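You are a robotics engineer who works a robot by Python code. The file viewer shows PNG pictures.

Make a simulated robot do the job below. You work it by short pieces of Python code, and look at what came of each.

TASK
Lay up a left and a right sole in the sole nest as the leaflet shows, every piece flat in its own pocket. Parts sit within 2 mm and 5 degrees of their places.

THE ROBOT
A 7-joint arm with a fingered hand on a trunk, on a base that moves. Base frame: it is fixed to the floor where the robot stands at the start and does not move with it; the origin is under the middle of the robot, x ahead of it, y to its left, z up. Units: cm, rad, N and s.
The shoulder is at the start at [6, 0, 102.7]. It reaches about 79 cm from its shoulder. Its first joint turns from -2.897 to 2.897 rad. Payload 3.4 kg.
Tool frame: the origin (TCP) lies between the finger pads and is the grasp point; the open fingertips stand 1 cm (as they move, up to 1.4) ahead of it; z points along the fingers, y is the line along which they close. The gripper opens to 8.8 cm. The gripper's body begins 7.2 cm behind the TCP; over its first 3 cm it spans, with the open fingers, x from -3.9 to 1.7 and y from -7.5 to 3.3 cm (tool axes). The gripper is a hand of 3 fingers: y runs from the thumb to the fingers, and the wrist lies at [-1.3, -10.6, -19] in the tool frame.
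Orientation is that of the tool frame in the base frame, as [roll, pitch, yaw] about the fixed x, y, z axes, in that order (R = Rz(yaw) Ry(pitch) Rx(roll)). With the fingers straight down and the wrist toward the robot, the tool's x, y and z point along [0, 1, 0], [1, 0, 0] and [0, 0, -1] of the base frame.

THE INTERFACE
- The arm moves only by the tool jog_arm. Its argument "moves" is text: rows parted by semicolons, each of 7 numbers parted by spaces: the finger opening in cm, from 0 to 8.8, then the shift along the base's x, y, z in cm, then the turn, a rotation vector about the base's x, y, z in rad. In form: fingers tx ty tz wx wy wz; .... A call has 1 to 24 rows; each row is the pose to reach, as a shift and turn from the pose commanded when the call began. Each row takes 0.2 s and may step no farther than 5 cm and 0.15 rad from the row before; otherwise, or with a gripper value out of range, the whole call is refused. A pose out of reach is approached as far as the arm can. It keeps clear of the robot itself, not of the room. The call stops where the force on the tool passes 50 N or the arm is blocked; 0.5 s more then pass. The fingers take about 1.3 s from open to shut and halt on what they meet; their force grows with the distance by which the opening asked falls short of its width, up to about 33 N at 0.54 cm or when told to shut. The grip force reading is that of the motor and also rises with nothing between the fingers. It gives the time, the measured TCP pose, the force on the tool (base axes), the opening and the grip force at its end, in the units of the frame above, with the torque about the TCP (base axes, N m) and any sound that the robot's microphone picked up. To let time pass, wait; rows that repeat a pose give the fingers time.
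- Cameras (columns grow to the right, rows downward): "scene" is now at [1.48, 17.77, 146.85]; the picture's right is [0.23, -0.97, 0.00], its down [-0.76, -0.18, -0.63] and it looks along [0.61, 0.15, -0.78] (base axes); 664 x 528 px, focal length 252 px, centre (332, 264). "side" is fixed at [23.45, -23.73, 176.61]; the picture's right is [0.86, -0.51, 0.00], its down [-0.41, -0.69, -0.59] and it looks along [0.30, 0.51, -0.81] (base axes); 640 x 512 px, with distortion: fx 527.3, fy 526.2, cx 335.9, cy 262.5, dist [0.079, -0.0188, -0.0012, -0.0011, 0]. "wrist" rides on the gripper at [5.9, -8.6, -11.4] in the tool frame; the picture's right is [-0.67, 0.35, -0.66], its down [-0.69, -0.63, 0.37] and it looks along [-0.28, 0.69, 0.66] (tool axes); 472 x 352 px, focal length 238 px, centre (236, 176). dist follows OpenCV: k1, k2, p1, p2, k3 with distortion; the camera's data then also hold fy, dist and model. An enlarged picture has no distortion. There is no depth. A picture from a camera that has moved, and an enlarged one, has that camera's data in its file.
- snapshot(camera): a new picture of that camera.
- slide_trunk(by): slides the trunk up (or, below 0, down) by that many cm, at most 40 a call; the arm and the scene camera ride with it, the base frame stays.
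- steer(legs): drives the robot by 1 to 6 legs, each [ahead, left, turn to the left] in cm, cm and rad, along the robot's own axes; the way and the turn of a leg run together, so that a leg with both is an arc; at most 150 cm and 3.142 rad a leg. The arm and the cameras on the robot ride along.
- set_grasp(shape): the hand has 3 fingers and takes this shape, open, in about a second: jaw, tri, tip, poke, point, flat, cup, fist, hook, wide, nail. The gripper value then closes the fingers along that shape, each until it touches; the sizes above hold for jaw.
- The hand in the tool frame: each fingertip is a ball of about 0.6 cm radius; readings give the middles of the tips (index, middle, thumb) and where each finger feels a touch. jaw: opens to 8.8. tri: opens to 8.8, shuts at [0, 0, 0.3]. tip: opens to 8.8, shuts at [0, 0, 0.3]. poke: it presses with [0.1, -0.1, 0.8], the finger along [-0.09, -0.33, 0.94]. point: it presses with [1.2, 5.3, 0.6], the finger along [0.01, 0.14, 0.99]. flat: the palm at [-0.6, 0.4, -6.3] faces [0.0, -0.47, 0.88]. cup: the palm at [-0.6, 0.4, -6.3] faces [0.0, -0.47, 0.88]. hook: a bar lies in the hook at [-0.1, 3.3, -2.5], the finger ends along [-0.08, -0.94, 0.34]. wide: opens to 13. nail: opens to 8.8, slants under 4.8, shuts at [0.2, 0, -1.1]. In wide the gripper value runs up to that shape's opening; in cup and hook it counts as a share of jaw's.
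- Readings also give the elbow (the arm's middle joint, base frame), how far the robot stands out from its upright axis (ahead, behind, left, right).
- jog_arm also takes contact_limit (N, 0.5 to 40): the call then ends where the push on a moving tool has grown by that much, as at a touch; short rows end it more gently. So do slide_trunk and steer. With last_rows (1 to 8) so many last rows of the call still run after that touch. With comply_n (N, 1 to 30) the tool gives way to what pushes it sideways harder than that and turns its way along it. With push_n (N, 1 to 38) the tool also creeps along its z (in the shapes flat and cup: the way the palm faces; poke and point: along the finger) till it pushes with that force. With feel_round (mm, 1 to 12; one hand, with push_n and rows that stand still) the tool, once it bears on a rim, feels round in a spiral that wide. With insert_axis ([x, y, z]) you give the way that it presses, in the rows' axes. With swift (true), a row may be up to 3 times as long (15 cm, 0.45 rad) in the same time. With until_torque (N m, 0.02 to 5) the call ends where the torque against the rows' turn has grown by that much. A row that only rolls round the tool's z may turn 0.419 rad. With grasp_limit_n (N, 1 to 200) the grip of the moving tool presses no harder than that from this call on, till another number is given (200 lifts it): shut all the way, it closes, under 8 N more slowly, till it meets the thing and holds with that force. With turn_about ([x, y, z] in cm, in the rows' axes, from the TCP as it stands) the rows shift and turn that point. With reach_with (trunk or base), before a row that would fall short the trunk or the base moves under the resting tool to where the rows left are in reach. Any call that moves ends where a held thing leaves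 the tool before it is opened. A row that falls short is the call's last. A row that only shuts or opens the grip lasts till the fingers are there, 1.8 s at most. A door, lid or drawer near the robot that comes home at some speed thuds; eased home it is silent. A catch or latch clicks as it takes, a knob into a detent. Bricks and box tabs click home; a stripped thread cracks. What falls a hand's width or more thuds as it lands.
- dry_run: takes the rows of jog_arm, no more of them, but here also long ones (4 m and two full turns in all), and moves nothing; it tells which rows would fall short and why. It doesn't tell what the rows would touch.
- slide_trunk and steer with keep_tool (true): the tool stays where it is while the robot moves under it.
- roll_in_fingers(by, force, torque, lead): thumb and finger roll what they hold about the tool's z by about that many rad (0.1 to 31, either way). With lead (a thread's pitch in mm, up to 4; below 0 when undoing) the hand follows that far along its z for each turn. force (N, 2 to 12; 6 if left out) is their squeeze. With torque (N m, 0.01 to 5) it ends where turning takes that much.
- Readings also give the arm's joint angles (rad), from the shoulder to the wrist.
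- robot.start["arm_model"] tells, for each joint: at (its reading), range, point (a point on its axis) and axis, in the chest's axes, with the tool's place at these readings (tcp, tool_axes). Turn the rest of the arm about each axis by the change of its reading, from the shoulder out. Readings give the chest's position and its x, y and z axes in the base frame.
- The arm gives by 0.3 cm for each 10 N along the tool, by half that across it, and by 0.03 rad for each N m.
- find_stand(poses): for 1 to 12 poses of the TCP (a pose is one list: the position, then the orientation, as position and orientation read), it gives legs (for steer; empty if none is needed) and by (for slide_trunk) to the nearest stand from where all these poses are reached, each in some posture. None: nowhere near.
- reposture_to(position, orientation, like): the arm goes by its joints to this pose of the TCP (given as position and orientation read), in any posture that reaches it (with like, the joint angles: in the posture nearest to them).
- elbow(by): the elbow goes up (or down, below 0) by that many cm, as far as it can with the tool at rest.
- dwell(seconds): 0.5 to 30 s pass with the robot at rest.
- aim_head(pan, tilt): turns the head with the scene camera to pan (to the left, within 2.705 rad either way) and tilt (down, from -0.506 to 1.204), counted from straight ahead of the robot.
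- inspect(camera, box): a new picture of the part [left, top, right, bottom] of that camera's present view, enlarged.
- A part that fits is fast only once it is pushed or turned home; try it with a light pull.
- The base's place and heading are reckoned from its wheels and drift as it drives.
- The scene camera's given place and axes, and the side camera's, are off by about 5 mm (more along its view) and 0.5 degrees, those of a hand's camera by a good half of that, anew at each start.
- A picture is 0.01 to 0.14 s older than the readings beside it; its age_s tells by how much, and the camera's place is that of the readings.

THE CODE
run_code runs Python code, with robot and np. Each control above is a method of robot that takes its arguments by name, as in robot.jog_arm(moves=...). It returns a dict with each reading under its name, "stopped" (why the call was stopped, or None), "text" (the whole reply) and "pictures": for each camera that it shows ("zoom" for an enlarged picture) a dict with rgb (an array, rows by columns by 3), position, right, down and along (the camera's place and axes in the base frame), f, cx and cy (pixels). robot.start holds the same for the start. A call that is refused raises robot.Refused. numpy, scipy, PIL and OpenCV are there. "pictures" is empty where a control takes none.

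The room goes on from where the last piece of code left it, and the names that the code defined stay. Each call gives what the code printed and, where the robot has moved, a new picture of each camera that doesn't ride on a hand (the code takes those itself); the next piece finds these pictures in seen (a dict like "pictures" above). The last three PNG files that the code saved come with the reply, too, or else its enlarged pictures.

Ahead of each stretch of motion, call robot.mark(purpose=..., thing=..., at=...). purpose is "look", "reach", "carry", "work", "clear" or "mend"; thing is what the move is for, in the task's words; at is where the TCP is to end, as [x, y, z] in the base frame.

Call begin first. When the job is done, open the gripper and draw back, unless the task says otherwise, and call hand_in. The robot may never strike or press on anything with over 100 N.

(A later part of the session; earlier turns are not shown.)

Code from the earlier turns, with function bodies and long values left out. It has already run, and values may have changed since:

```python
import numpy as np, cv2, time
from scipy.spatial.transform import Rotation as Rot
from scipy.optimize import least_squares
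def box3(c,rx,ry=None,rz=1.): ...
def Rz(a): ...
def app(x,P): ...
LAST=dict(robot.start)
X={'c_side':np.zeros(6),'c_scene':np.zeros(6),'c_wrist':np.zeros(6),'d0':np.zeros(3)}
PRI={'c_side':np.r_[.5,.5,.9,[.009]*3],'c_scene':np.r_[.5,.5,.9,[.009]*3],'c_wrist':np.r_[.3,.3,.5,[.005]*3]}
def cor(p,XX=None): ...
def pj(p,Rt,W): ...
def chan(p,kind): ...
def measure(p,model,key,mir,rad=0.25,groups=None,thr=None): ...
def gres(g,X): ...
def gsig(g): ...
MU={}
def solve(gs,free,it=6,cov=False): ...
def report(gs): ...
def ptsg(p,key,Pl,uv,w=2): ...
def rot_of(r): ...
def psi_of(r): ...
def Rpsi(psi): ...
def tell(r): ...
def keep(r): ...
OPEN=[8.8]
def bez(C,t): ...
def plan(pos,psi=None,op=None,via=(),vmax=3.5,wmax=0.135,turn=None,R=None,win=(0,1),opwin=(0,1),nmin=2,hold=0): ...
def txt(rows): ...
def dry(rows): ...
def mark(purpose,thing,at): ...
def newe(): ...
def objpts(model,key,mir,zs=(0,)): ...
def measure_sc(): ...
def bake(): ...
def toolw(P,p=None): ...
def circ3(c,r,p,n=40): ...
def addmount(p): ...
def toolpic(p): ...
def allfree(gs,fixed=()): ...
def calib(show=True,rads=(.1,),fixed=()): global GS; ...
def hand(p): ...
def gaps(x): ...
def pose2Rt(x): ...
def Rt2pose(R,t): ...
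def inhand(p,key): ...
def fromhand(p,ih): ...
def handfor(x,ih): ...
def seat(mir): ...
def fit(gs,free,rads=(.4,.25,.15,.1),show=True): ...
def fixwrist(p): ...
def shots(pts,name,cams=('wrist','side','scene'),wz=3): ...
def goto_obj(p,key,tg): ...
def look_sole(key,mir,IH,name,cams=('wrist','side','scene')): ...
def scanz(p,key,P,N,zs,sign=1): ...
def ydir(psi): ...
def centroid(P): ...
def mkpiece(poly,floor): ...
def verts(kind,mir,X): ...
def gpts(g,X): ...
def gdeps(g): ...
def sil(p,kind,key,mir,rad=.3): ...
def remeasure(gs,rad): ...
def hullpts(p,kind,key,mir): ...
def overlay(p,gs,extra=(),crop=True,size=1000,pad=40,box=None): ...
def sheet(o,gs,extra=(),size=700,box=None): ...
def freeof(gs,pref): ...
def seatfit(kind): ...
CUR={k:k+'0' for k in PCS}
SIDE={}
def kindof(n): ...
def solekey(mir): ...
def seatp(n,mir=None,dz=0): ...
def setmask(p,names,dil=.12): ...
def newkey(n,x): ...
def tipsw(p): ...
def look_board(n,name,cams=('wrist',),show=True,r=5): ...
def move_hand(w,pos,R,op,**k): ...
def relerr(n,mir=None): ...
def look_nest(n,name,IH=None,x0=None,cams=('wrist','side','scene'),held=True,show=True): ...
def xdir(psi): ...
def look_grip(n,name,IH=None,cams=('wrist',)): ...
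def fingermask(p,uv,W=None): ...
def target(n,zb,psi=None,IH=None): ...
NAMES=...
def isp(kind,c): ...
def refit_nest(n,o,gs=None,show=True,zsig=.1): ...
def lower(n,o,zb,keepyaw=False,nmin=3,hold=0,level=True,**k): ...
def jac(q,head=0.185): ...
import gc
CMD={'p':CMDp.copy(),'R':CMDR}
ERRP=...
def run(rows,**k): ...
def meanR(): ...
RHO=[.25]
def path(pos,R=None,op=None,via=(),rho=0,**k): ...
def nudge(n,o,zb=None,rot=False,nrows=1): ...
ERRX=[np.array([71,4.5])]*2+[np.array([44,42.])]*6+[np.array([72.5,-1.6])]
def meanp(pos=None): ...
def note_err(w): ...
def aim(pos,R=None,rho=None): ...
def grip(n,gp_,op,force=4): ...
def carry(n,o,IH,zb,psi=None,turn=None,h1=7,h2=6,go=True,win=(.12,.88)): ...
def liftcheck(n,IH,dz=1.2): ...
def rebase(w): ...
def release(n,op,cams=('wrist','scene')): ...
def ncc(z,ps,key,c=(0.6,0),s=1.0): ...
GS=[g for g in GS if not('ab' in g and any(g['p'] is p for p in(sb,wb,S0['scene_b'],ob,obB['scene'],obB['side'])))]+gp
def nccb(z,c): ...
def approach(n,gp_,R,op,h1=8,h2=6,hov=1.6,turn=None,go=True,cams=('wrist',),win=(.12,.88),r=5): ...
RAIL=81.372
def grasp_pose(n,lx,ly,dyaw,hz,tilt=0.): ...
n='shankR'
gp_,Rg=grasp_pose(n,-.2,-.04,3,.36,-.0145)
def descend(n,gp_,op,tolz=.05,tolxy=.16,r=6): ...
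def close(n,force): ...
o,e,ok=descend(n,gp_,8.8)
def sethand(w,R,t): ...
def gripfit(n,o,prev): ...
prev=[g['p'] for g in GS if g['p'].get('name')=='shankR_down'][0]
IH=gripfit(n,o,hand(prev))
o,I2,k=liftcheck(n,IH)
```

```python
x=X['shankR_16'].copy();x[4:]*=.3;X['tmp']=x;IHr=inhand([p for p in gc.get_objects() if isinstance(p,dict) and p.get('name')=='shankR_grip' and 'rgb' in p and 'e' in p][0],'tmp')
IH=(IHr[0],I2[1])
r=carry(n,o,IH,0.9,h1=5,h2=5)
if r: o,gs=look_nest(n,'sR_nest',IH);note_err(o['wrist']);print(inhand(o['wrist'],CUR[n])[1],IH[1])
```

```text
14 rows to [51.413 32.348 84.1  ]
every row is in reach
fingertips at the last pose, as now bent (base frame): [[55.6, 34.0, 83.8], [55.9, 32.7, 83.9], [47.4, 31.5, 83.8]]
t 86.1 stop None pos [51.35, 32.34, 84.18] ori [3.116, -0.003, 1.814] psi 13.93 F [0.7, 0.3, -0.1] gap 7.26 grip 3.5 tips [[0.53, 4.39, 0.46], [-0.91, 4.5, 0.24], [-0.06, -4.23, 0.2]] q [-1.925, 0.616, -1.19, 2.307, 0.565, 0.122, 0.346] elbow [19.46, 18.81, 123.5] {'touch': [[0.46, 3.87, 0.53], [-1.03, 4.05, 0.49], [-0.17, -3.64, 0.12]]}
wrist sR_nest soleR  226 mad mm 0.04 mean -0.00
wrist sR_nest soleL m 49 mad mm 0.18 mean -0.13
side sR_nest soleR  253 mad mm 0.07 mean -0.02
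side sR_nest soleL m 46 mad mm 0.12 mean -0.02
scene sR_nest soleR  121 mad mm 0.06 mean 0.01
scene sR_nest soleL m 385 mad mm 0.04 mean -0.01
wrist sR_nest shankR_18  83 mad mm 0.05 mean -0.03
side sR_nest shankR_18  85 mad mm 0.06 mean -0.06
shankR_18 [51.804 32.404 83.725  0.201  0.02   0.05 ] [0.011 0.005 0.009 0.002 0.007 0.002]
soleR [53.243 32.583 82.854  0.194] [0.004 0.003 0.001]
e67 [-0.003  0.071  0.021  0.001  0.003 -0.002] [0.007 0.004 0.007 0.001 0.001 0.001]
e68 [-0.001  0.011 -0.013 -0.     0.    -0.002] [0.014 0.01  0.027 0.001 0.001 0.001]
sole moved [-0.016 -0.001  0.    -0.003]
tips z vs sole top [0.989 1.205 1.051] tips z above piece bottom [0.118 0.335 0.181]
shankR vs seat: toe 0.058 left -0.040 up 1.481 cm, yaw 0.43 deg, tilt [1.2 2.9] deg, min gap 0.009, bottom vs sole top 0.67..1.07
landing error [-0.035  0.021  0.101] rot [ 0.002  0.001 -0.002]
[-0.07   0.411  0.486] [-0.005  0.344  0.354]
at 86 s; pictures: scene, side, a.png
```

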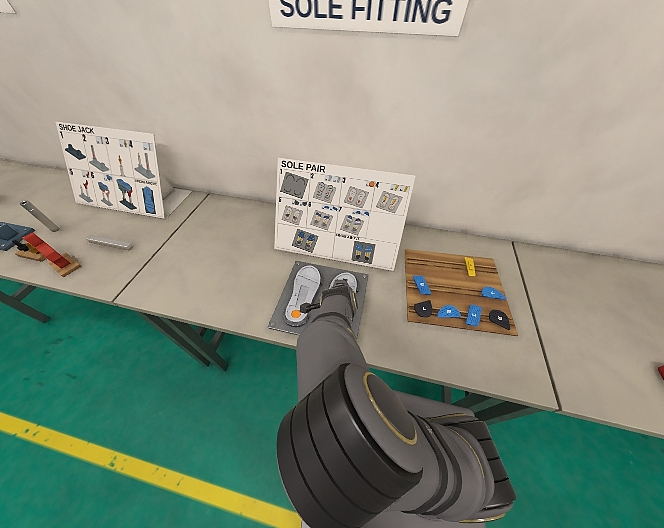

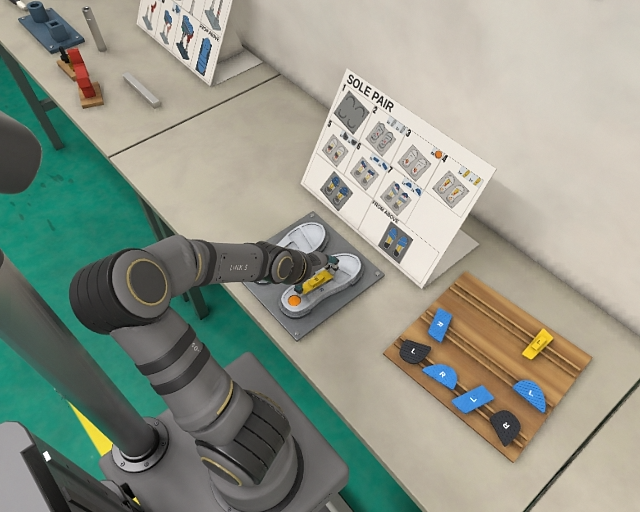

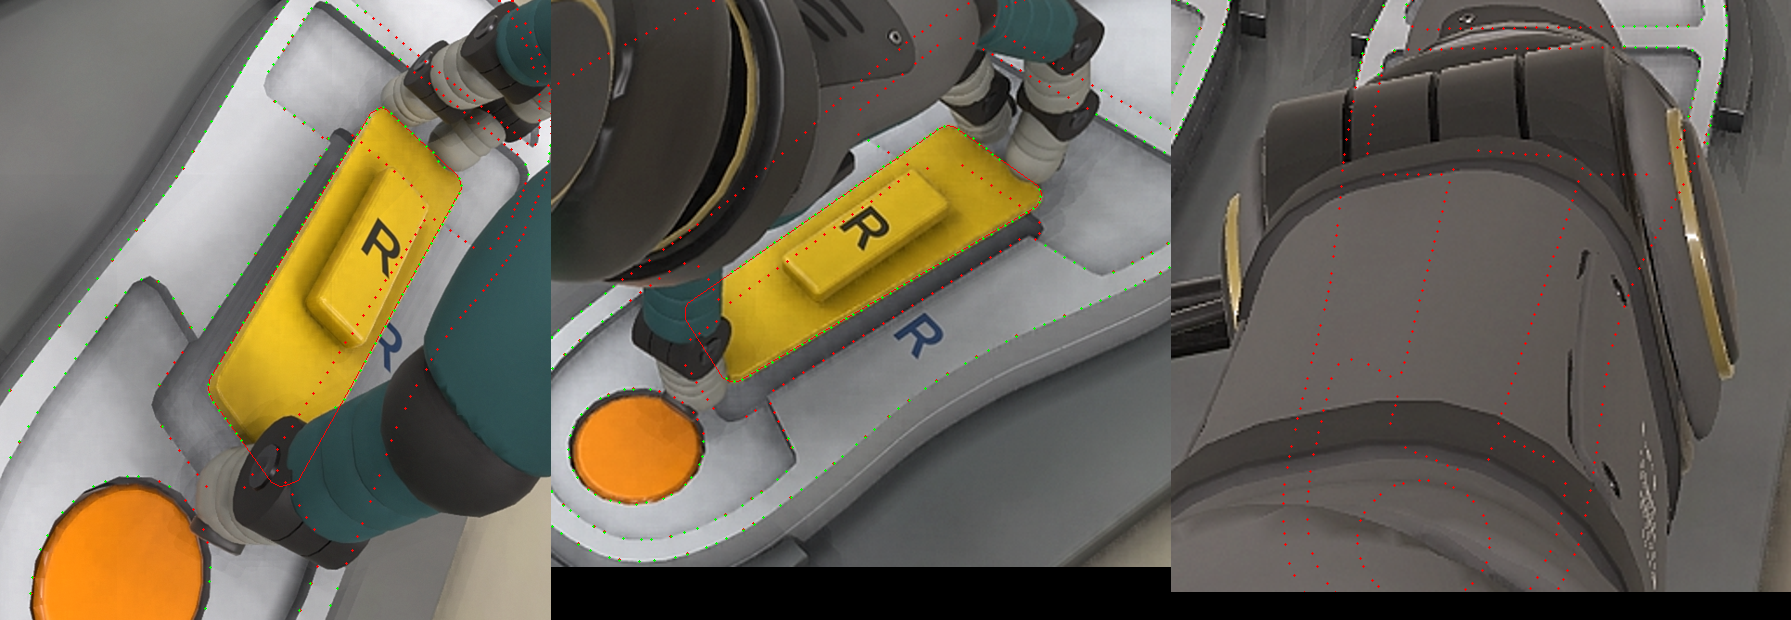

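```python
GS+=gs
def look_nest(n,name,IH=None,x0=None,cams=('wrist','side','scene'),held=True,show=True,zsig=.1,rsig=.04):
    kind,m=kindof(n);mir=SIDE.get(n,m);sk=solekey(mir);c=seatp(n)[:3]
    o=shots(box3(c+[0,0,.8],5.5),name,cams,wz=4)
    key=newkey(n,fromhand(o['wrist'],IH) if IH is not None else x0)
    for p in o.values(): p['usemask']=True;setmask(p,[k for k in SIDE])
    fe={p['e']:None for p in o.values() if 'e' in p}
    gs=[measure(p,'sole',solekey(q),q,.25) for p in o.values() for q in(0,1)];gs=[g for g in gs if g is not None and len(g['uv'])>25]
    gs=fit(gs,fe,rads=(.25,.15,.08),show=False)
    if IH is not None: X[key]=fromhand(o['wrist'],IH)
    PRI[key]=np.array([99.,99,zsig,.001 if kind=='disc' else 99,rsig,rsig]);MU[key]=X[key].copy()
    gp=[sil(p,kind,key,m,.3) for p in o.values()];gp=[g for g in gp if g is not None and len(g['uv'])>10]
    gp=fit(gp,{key:None},rads=(.3,.2,.12),show=False)
    for p in o.values(): setmask(p,[k for k in SIDE])
    PRI[sk]=np.array([.02,.02,.01,.003]);MU[sk]=X[sk].copy();old=X[sk].copy()
    gs=fit(gs+gp,{key:None,sk:[0,1,3],**fe},rads=(.1,.07),show=False);del PRI[sk]
    if show: report([g for g in gs if 'ab' in g])
    print('sole moved',X[sk]-old)
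    if IH is not None:
        I2=inhand(o['wrist'],key);print('tips z vs sole top',tipsw(o['wrist'])[:,2]-X[sk][2],'in hand',I2[1],'change',I2[1]-IH[1],np.degrees((I2[0]*IH[0].inv()).as_rotvec()))
    GAP[0]=relerr(n);sheet(o,gs,size=720 if len(o)<3 else 600,box=box3(c+[0,0,.5],3.8 if kind!='disc' else 2.6,rz=.5)).save('a.png')
    return o,gs
GAP=[0]
IH=nudge(n,o,zb=.87-.58,rot=True,nrows=2)
o,gs=look_nest(n,'sR_low',IH,cams=('wrist','side'));note_err(o['wrist'])
```

```text
cmd [-0.087  0.045 -0.514] [ 0.001  0.001 -0.009]
t 86.9 stop None pos [51.17, 32.52, 83.8] ori [3.116, -0.005, 1.805] psi 13.41 F [0.3, -0.2, -0.6] gap 7.26 grip 3.5 tips [[0.53, 4.39, 0.46], [-0.91, 4.5, 0.24], [-0.06, -4.23, 0.2]] q [-1.918, 0.634, -1.173, 2.304, 0.578, 0.117, 0.358] elbow [19.47, 19.31, 123.12] {'touch': [[0.51, 3.89, 0.52], [-0.95, 4.15, 0.45], [-0.15, -3.62, 0.13]]}
wrist sR_low shankR_19  81 mad mm 0.06 mean -0.05
side sR_low shankR_19  85 mad mm 0.07 mean -0.06
sole moved [-0.002 -0.002  0.    -0.001]
tips z vs sole top [0.539 0.755 0.602] in hand [-0.073  0.415  0.493] change [-0.003  0.004  0.008] [-0.067  0.052 -0.026]
shankR vs seat: toe -0.048 left 0.060 up 1.024 cm, yaw -0.05 deg, tilt [1.3 2.8] deg, min gap 0.013, bottom vs sole top 0.21..0.61
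landing error [-0.073  0.056  0.153] rot [ 0.    -0.    -0.002]
at 87 s; pictures: scene, side, a.png
```

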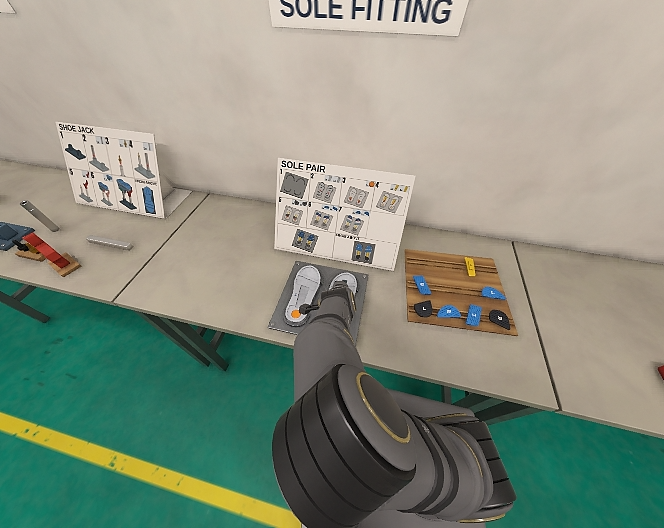

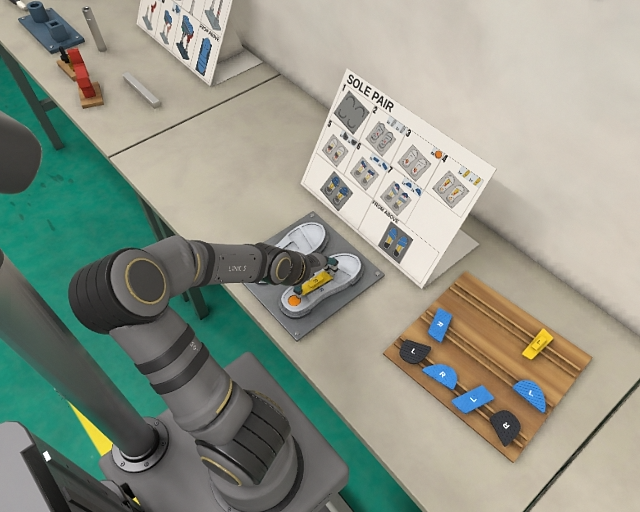

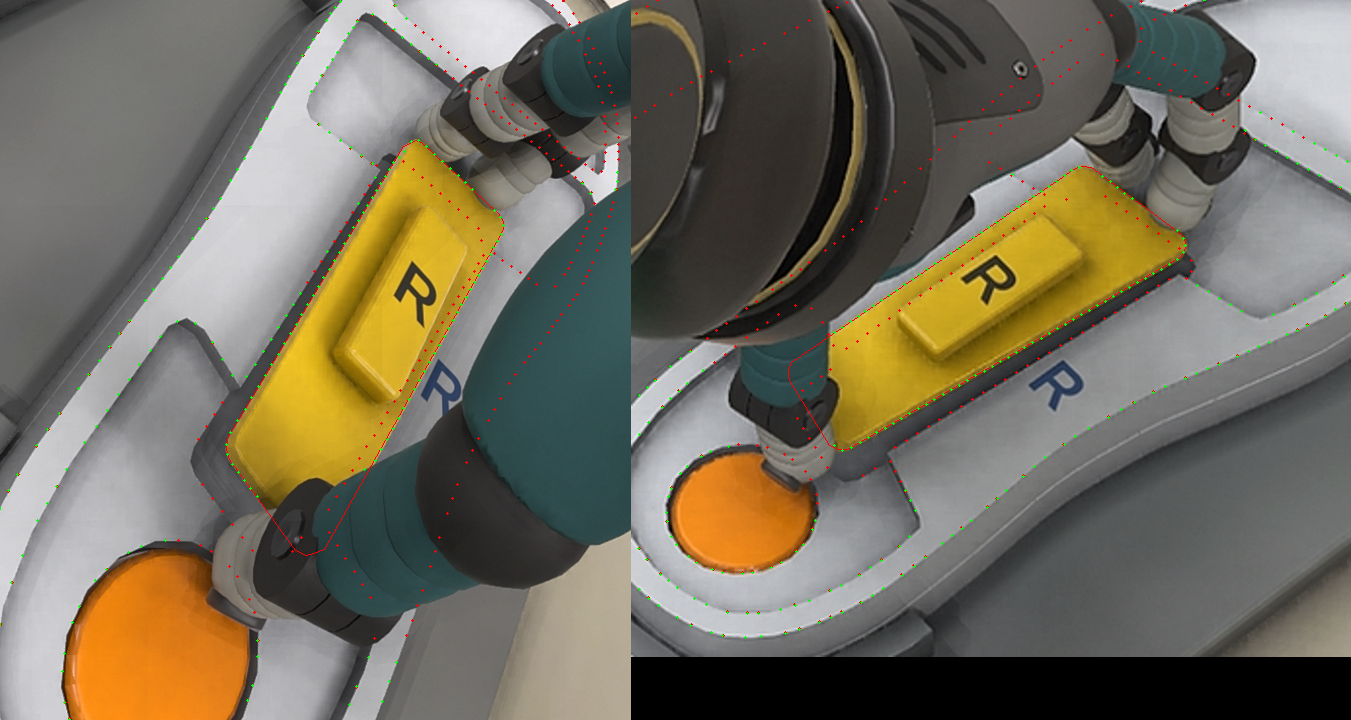

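```python
GS+=gs
def aim(pos,R=None,rho=None):
    m=meanp(pos)
    if rho!=0:
        loc=[]
        for e,x in zip(ERRP[::-1],ERRX[::-1]):
            if np.linalg.norm(x-np.array(pos)[:2])>2: break
            loc.append(e)
        if loc:
            w=0.75**np.arange(len(loc));m=((np.array(loc)*w[:,None]).sum(0)+1.0*m)/(w.sum()+1.0)
    return np.array(pos)-(CMD['p']+m),(Rot.identity() if R is None else R*(CMD['R']*meanR()).inv())
IH=nudge(n,o,zb=.41-.15)
o,gs=look_nest(n,'sR_low2',IH,cams=('wrist','side'));note_err(o['wrist'])
```

```text
cmd [ 0.024 -0.022 -0.087] [0. 0. 0.]
t 87.6 stop None pos [51.29, 32.5, 83.51] ori [3.115, -0.004, 1.805] psi 13.41 F [-1.6, 0.7, 2.1] gap 7.33 grip 3.1 tips [[0.42, 4.46, 0.4], [-0.91, 4.27, 0.27], [-0.03, -4.0, 0.3]] q [-1.906, 0.634, -1.161, 2.302, 0.578, 0.11, 0.356] elbow [19.33, 19.21, 123.17] {'touch': [None, [-0.94, 4.21, 1.01], [-0.12, -3.38, 0.11]]}
wrist sR_low2 shankR_20  70 mad mm 0.14 mean -0.02
side sR_low2 shankR_20  81 mad mm 0.04 mean -0.01
sole moved [0.04  0.001 0.    0.001]
tips z vs sole top [0.401 0.521 0.304] in hand [-0.095  0.615  0.685] change [-0.022  0.2    0.192] [ 2.334 -1.277  0.863]
shankR vs seat: toe 0.182 left 0.019 up 0.635 cm, yaw -1.01 deg, tilt [-0.5  4.7] deg, min gap -0.099, bottom vs sole top -0.29..0.36
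landing error [-0.018  0.048  0.021] rot [ 0.    -0.001 -0.001]
at 88 s; pictures: scene, side, a.png
```

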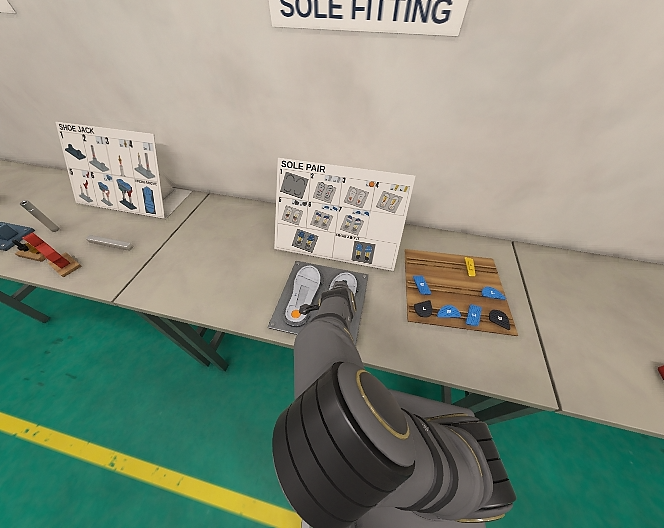

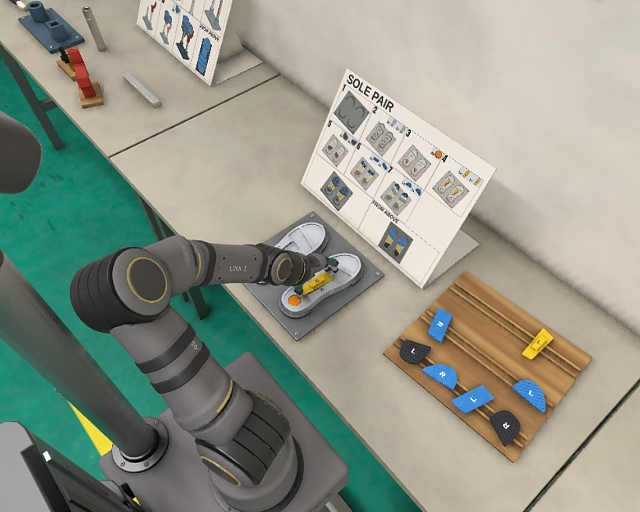

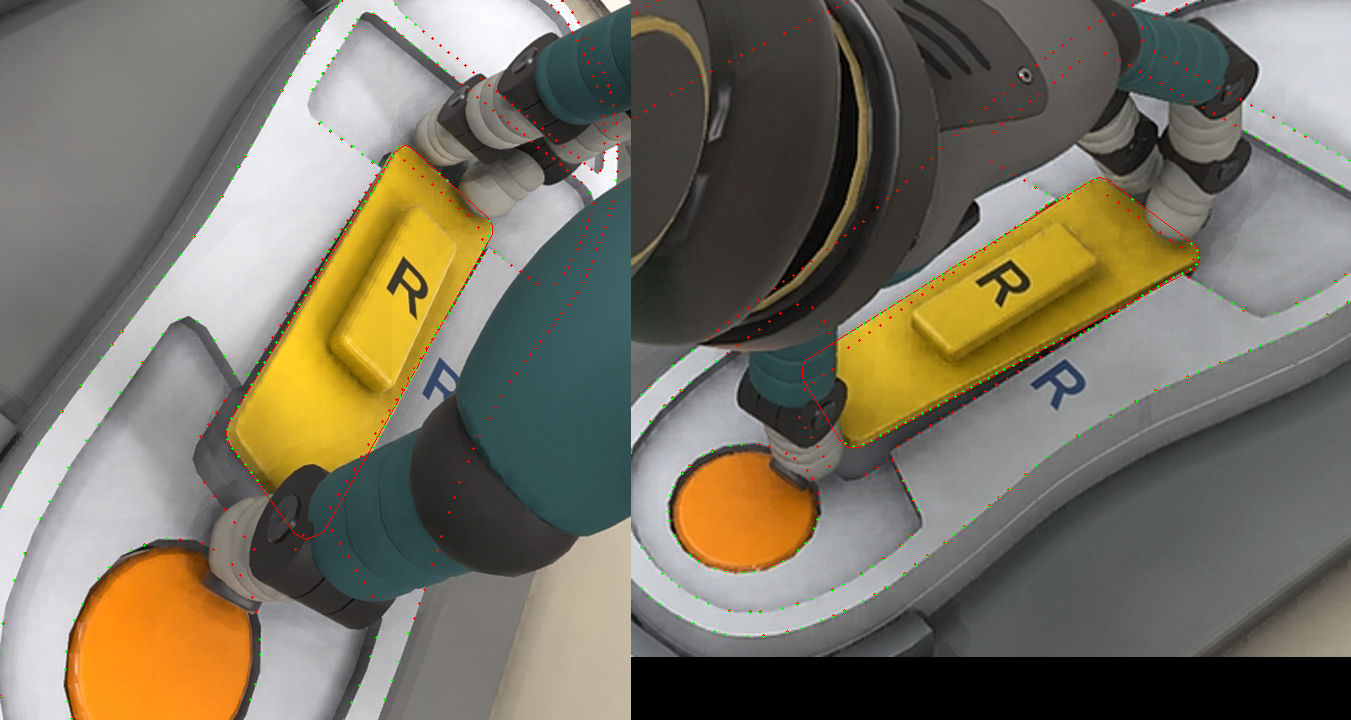

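```python
IH=inhand(o['wrist'],CUR[n]);d=Rz(X['soleR'][3])@np.array([-.2,-.03,0])
mark('mend',NAMES[n],np.array(LAST['position'])+d)
run([[0,*(d*f),0,0,0] for f in(.5,1)])
o,gs=look_nest(n,'sR_low3',IH,cams=('wrist','side'),zsig=.3,rsig=.08);note_err(o['wrist'])
```

```text
t 88.4 stop None pos [51.02, 32.35, 83.59] ori [3.115, -0.002, 1.807] psi 13.53 F [-0.5, -0.2, 0.1] gap 6.91 grip 3.2 tips [[0.49, 4.18, 0.42], [-0.91, 4.27, 0.27], [0.11, -3.8, 0.24]] q [-1.92, 0.634, -1.169, 2.309, 0.578, 0.112, 0.36] elbow [19.25, 18.6, 122.93] {'touch': [None, [-1.16, 4.37, 1.0], [-0.08, -3.27, 0.13]]}
wrist sR_low3 shankR_21  66 mad mm 0.10 mean -0.03
side sR_low3 shankR_21  77 mad mm 0.05 mean 0.01
sole moved [ 0.001 -0.001  0.    -0.   ]
tips z vs sole top [0.427 0.574 0.421] in hand [-0.094  0.742  0.705] change [0.001 0.127 0.019] [ 1.254 -1.733  0.287]
shankR vs seat: toe 0.110 left 0.010 up 0.671 cm, yaw -1.38 deg, tilt [-2.4  5.6] deg, min gap -0.021, bottom vs sole top -0.32..0.50
landing error [-0.018  0.057  0.071] rot [-0.    -0.001 -0.001]
at 88 s; pictures: scene, side, a.png
```

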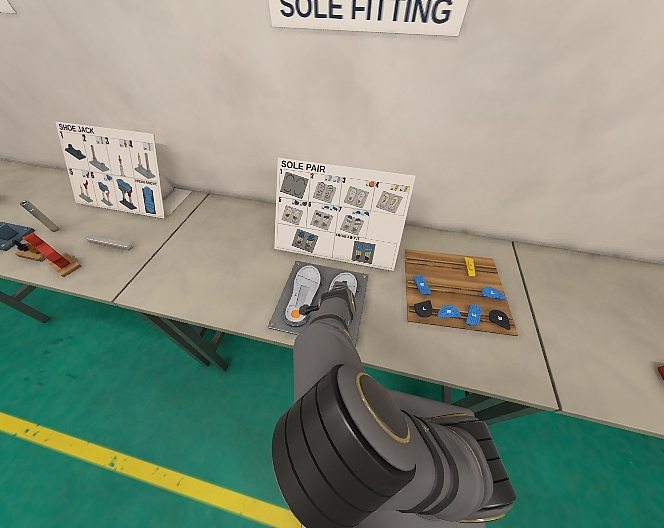

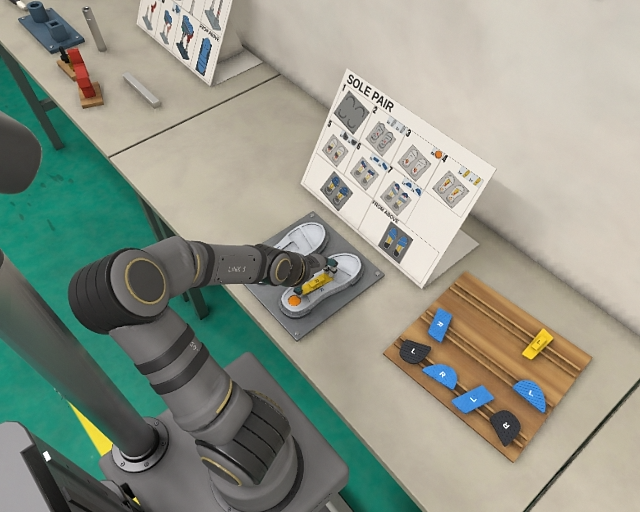

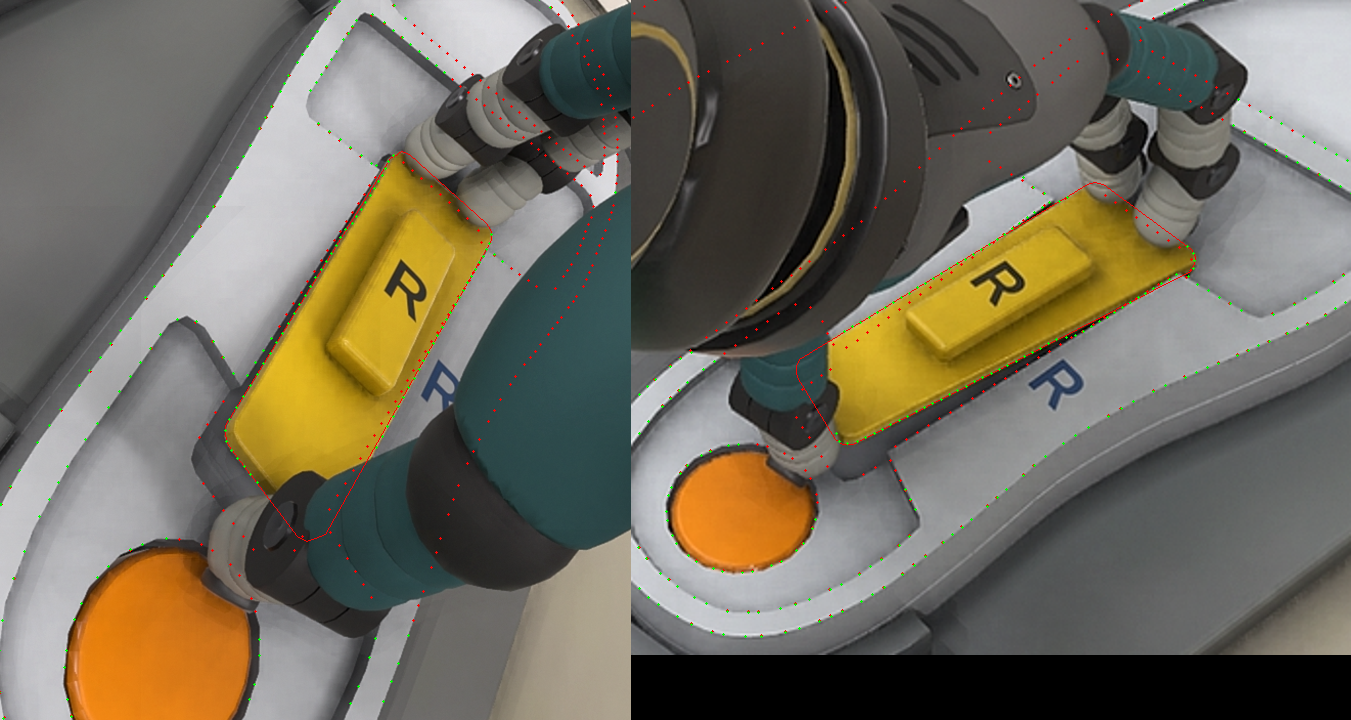

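```python
IH=inhand(o['wrist'],CUR[n]);d=Rz(X['soleR'][3])@np.array([-.3,-.06,-.04])
run([[0,*d,0,0,0]])
o,gs=look_nest(n,'sR_low4',IH,cams=('wrist','side'),zsig=.3,rsig=.08);note_err(o['wrist'])
```

```text
t 88.9 stop None pos [50.79, 32.43, 83.42] ori [3.115, -0.004, 1.807] psi 13.53 F [1.0, 0.8, -0.3] gap 6.84 grip 2.8 tips [[0.49, 4.18, 0.42], [-0.91, 4.27, 0.27], [0.11, -3.8, 0.24]] q [-1.932, 0.632, -1.175, 2.32, 0.579, 0.106, 0.363] elbow [18.86, 19.07, 123.05] {'touch': [None, [-1.17, 4.43, 1.02], [0.13, -3.55, 0.25]]}
wrist sR_low4 shankR_22  60 mad mm 0.08 mean -0.00
side sR_low4 shankR_22  78 mad mm 0.10 mean 0.01
sole moved [-0.021 -0.043  0.    -0.002]
tips z vs sole top [0.341 0.486 0.334] in hand [-0.08   0.754  0.69 ] change [ 0.014  0.012 -0.015] [-0.038 -0.904 -0.259]
shankR vs seat: toe -0.148 left 0.003 up 0.599 cm, yaw -1.04 deg, tilt [-3.2  5.3] deg, min gap -0.064, bottom vs sole top -0.40..0.43
landing error [-0.015  0.055  0.017] rot [ 0.001 -0.    -0.001]
at 89 s; pictures: scene, side, a.png
```

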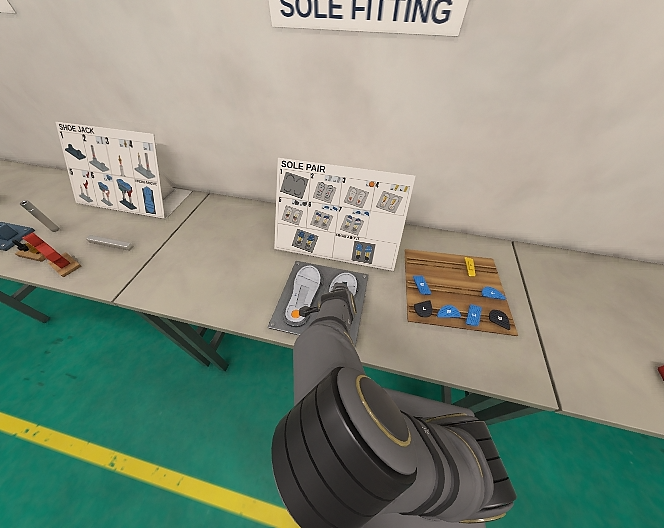

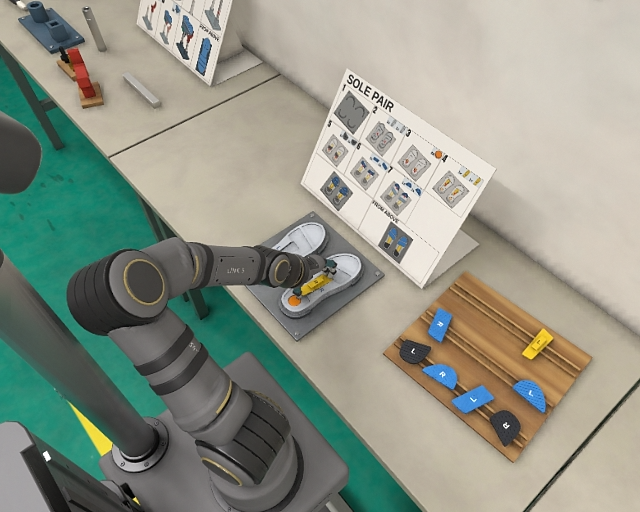

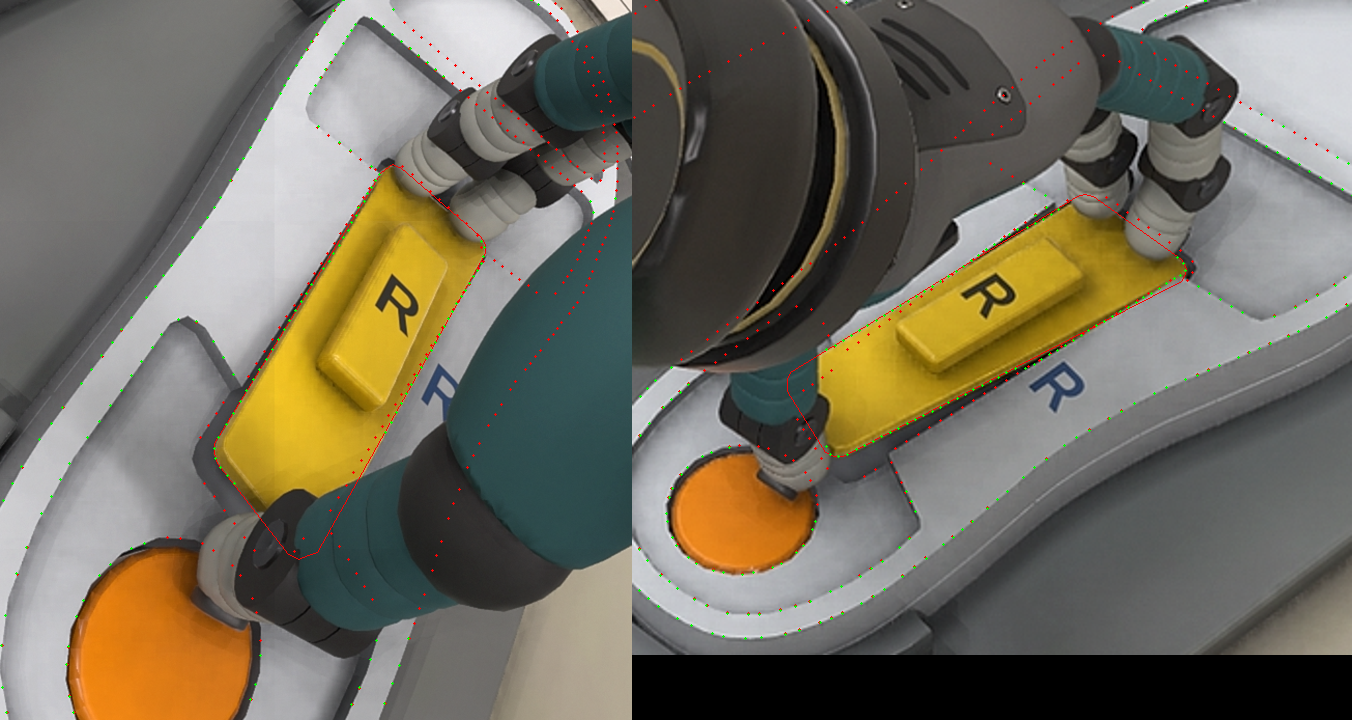

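```python
IH=inhand(o['wrist'],CUR[n]);d=Rz(X['soleR'][3])@np.array([.13,0,0])
run([[0,*d,0,0,0]])
o,gs=look_nest(n,'sR_low5',IH,cams=('wrist','side'),zsig=.3,rsig=.08);note_err(o['wrist'])
```

```text
t 89.4 stop None pos [50.8, 32.44, 83.41] ori [3.117, -0.004, 1.807] psi 13.53 F [-0.1, -0.1, 0.5] gap 6.82 grip 3.3 tips [[0.49, 4.18, 0.42], [-0.91, 4.27, 0.27], [0.11, -3.8, 0.24]] q [-1.93, 0.632, -1.171, 2.318, 0.579, 0.108, 0.363] elbow [19.04, 19.23, 123.2] {'touch': [None, [-1.28, 4.42, 0.96], [0.09, -3.73, 0.37]]}
wrist sR_low5 shankR_23  62 mad mm 0.08 mean -0.01
side sR_low5 shankR_23  77 mad mm 0.09 mean 0.01
sole moved [ 0.003  0.001  0.    -0.   ]
tips z vs sole top [0.32  0.466 0.328] in hand [-0.086  0.747  0.699] change [-0.005 -0.007  0.009] [ 0.327 -1.09  -0.027]
shankR vs seat: toe -0.148 left 0.001 up 0.576 cm, yaw -1.08 deg, tilt [-4.4  5.5] deg, min gap -0.062, bottom vs sole top -0.46..0.45
landing error [-0.131  0.031  0.002] rot [ 0.001  0.001 -0.001]
at 89 s; pictures: scene, side, a.png
```

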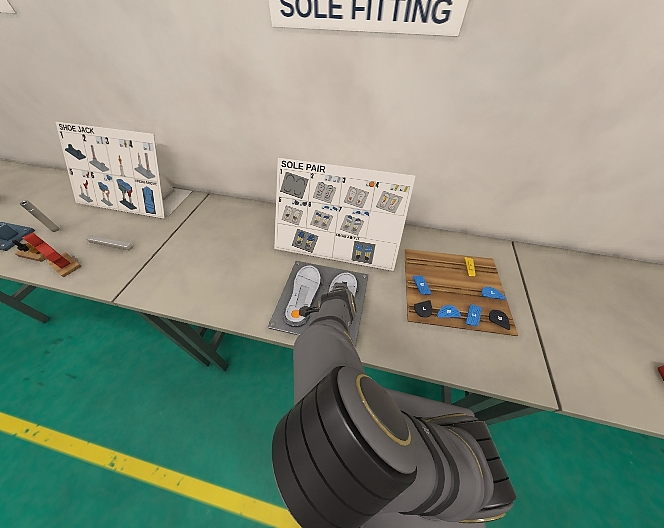

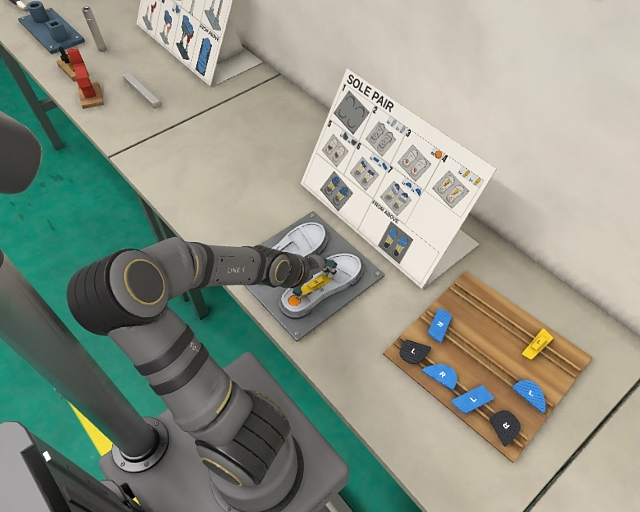

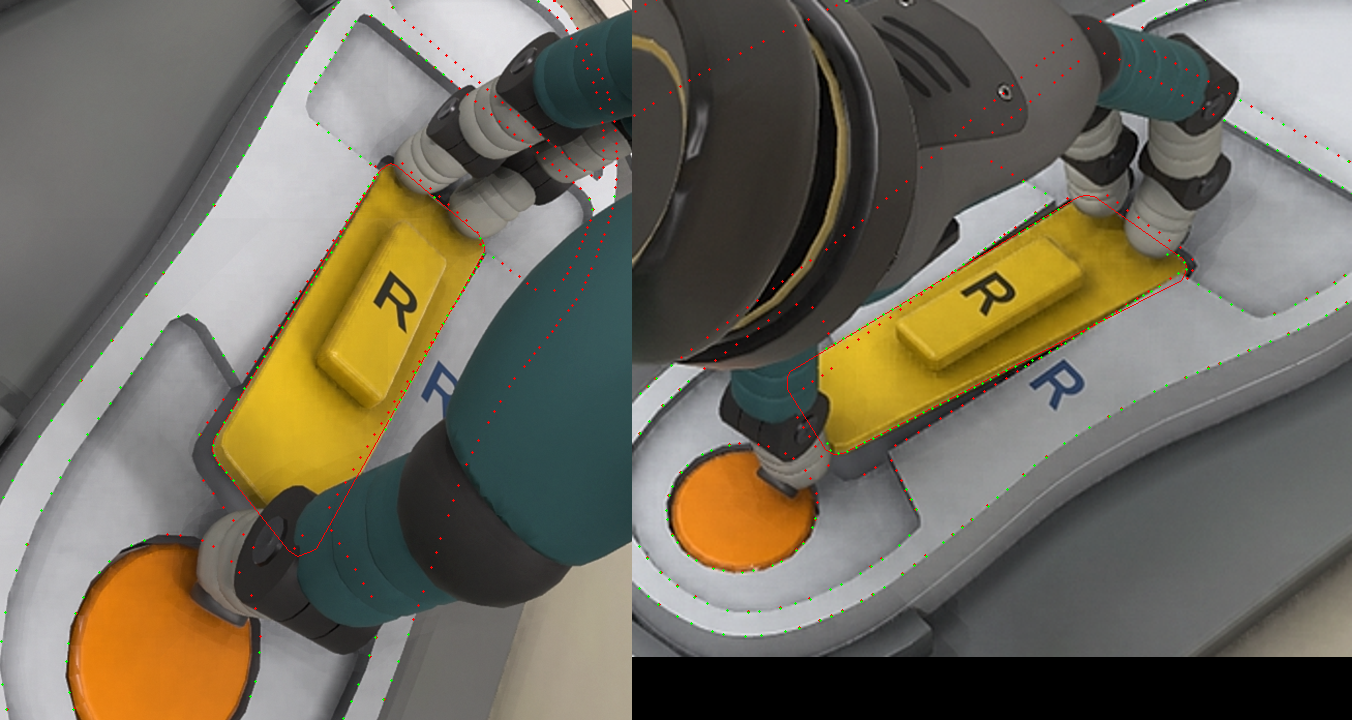

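```python
IH=inhand(o['wrist'],CUR[n]);d=Rz(X['soleR'][3])@np.array([.09,-.02,0])
run([[0,*d,0,0,0]])
o,gs=look_nest(n,'sR_low6',IH,cams=('wrist','side'),zsig=.3,rsig=.08);note_err(o['wrist'])
```

```text
t 90.0 stop None pos [50.95, 32.4, 83.48] ori [3.119, -0.004, 1.807] psi 13.53 F [-0.2, -0.8, 0.4] gap 6.75 grip 3.1 tips [[0.49, 4.18, 0.42], [-0.91, 4.27, 0.27], [0.08, -3.76, 0.16]] q [-1.918, 0.63, -1.166, 2.314, 0.578, 0.108, 0.36] elbow [19.4, 18.8, 122.9] {'touch': [None, [-1.21, 4.25, 0.98], [0.1, -3.63, 0.34]]}
wrist sR_low6 shankR_24  64 mad mm 0.10 mean 0.01
side sR_low6 shankR_24  74 mad mm 0.09 mean 0.02
sole moved [ 0.005 -0.001  0.     0.001]
tips z vs sole top [0.304 0.45  0.398] in hand [-0.064  0.697  0.659] change [ 0.022 -0.05  -0.04 ] [0.067 1.569 0.275]
shankR vs seat: toe -0.048 left -0.006 up 0.601 cm, yaw -1.27 deg, tilt [-2.9  6. ] deg, min gap -0.008, bottom vs sole top -0.42..0.47
landing error [-0.053  0.032 -0.011] rot [-0.     0.002 -0.   ]
at 90 s; pictures: scene, side, a.png
```

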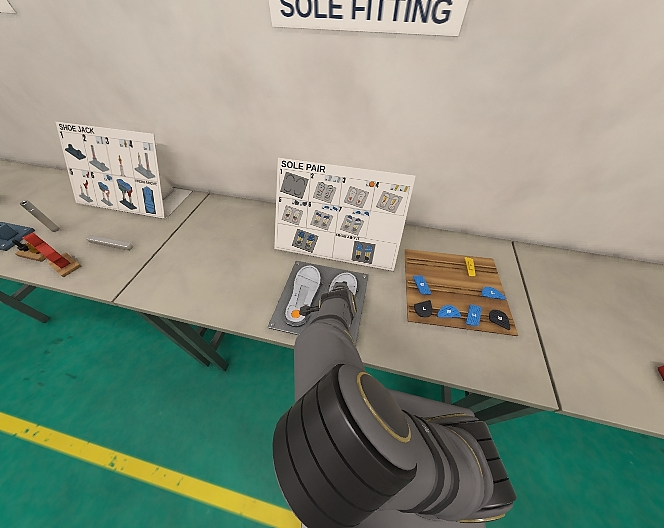

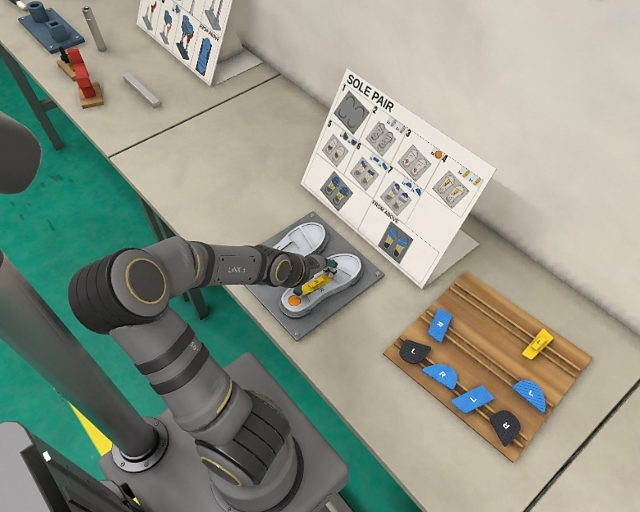

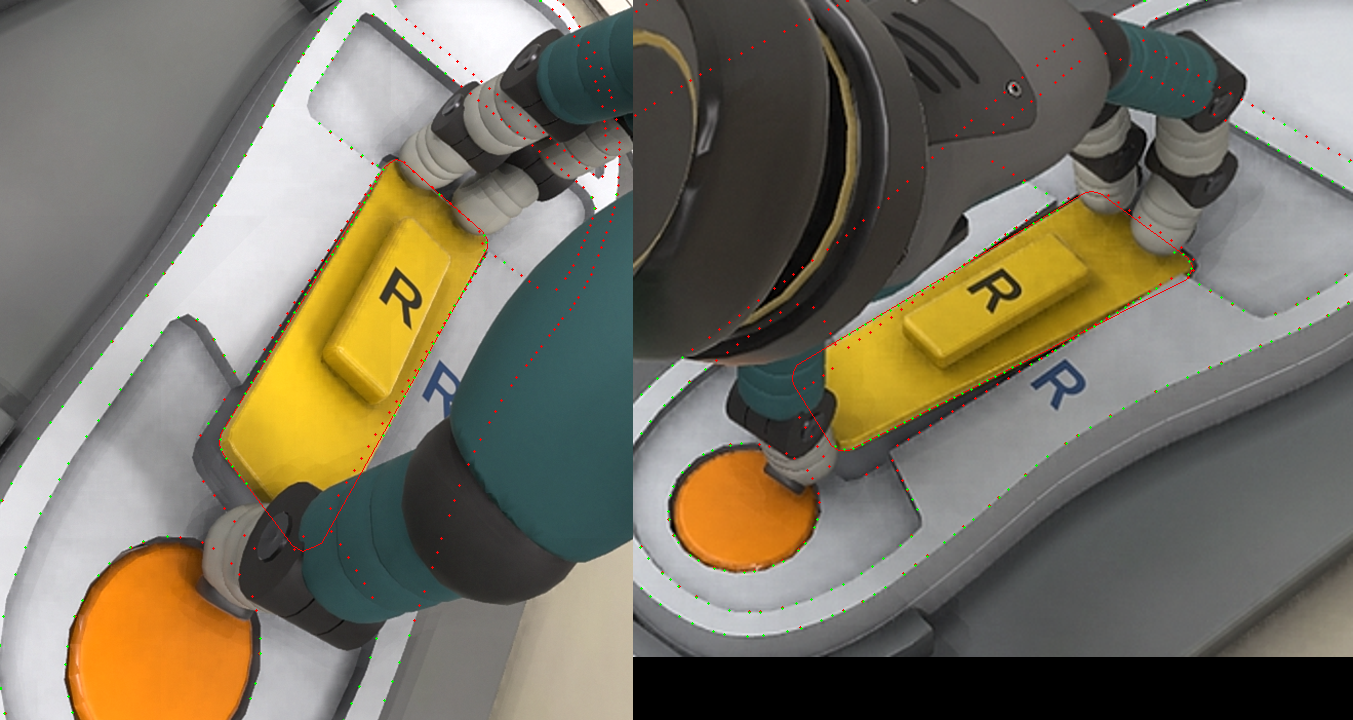

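```python
o2,gs=release(n,8.4,cams=('wrist','side'))
```

```text
t 91.7 stop None pos [50.99, 32.39, 83.46] ori [3.117, -0.003, 1.807] psi 13.53 F [-0.4, -0.3, -0.1] gap 7.96 grip 0.0 tips [[0.45, 4.82, 0.3], [-0.92, 4.77, 0.32], [-0.01, -4.88, 0.09]] q [-1.918, 0.632, -1.164, 2.314, 0.578, 0.105, 0.36] elbow [19.4, 18.8, 122.9] {}
at 92 s; pictures: scene, side, a.png
```

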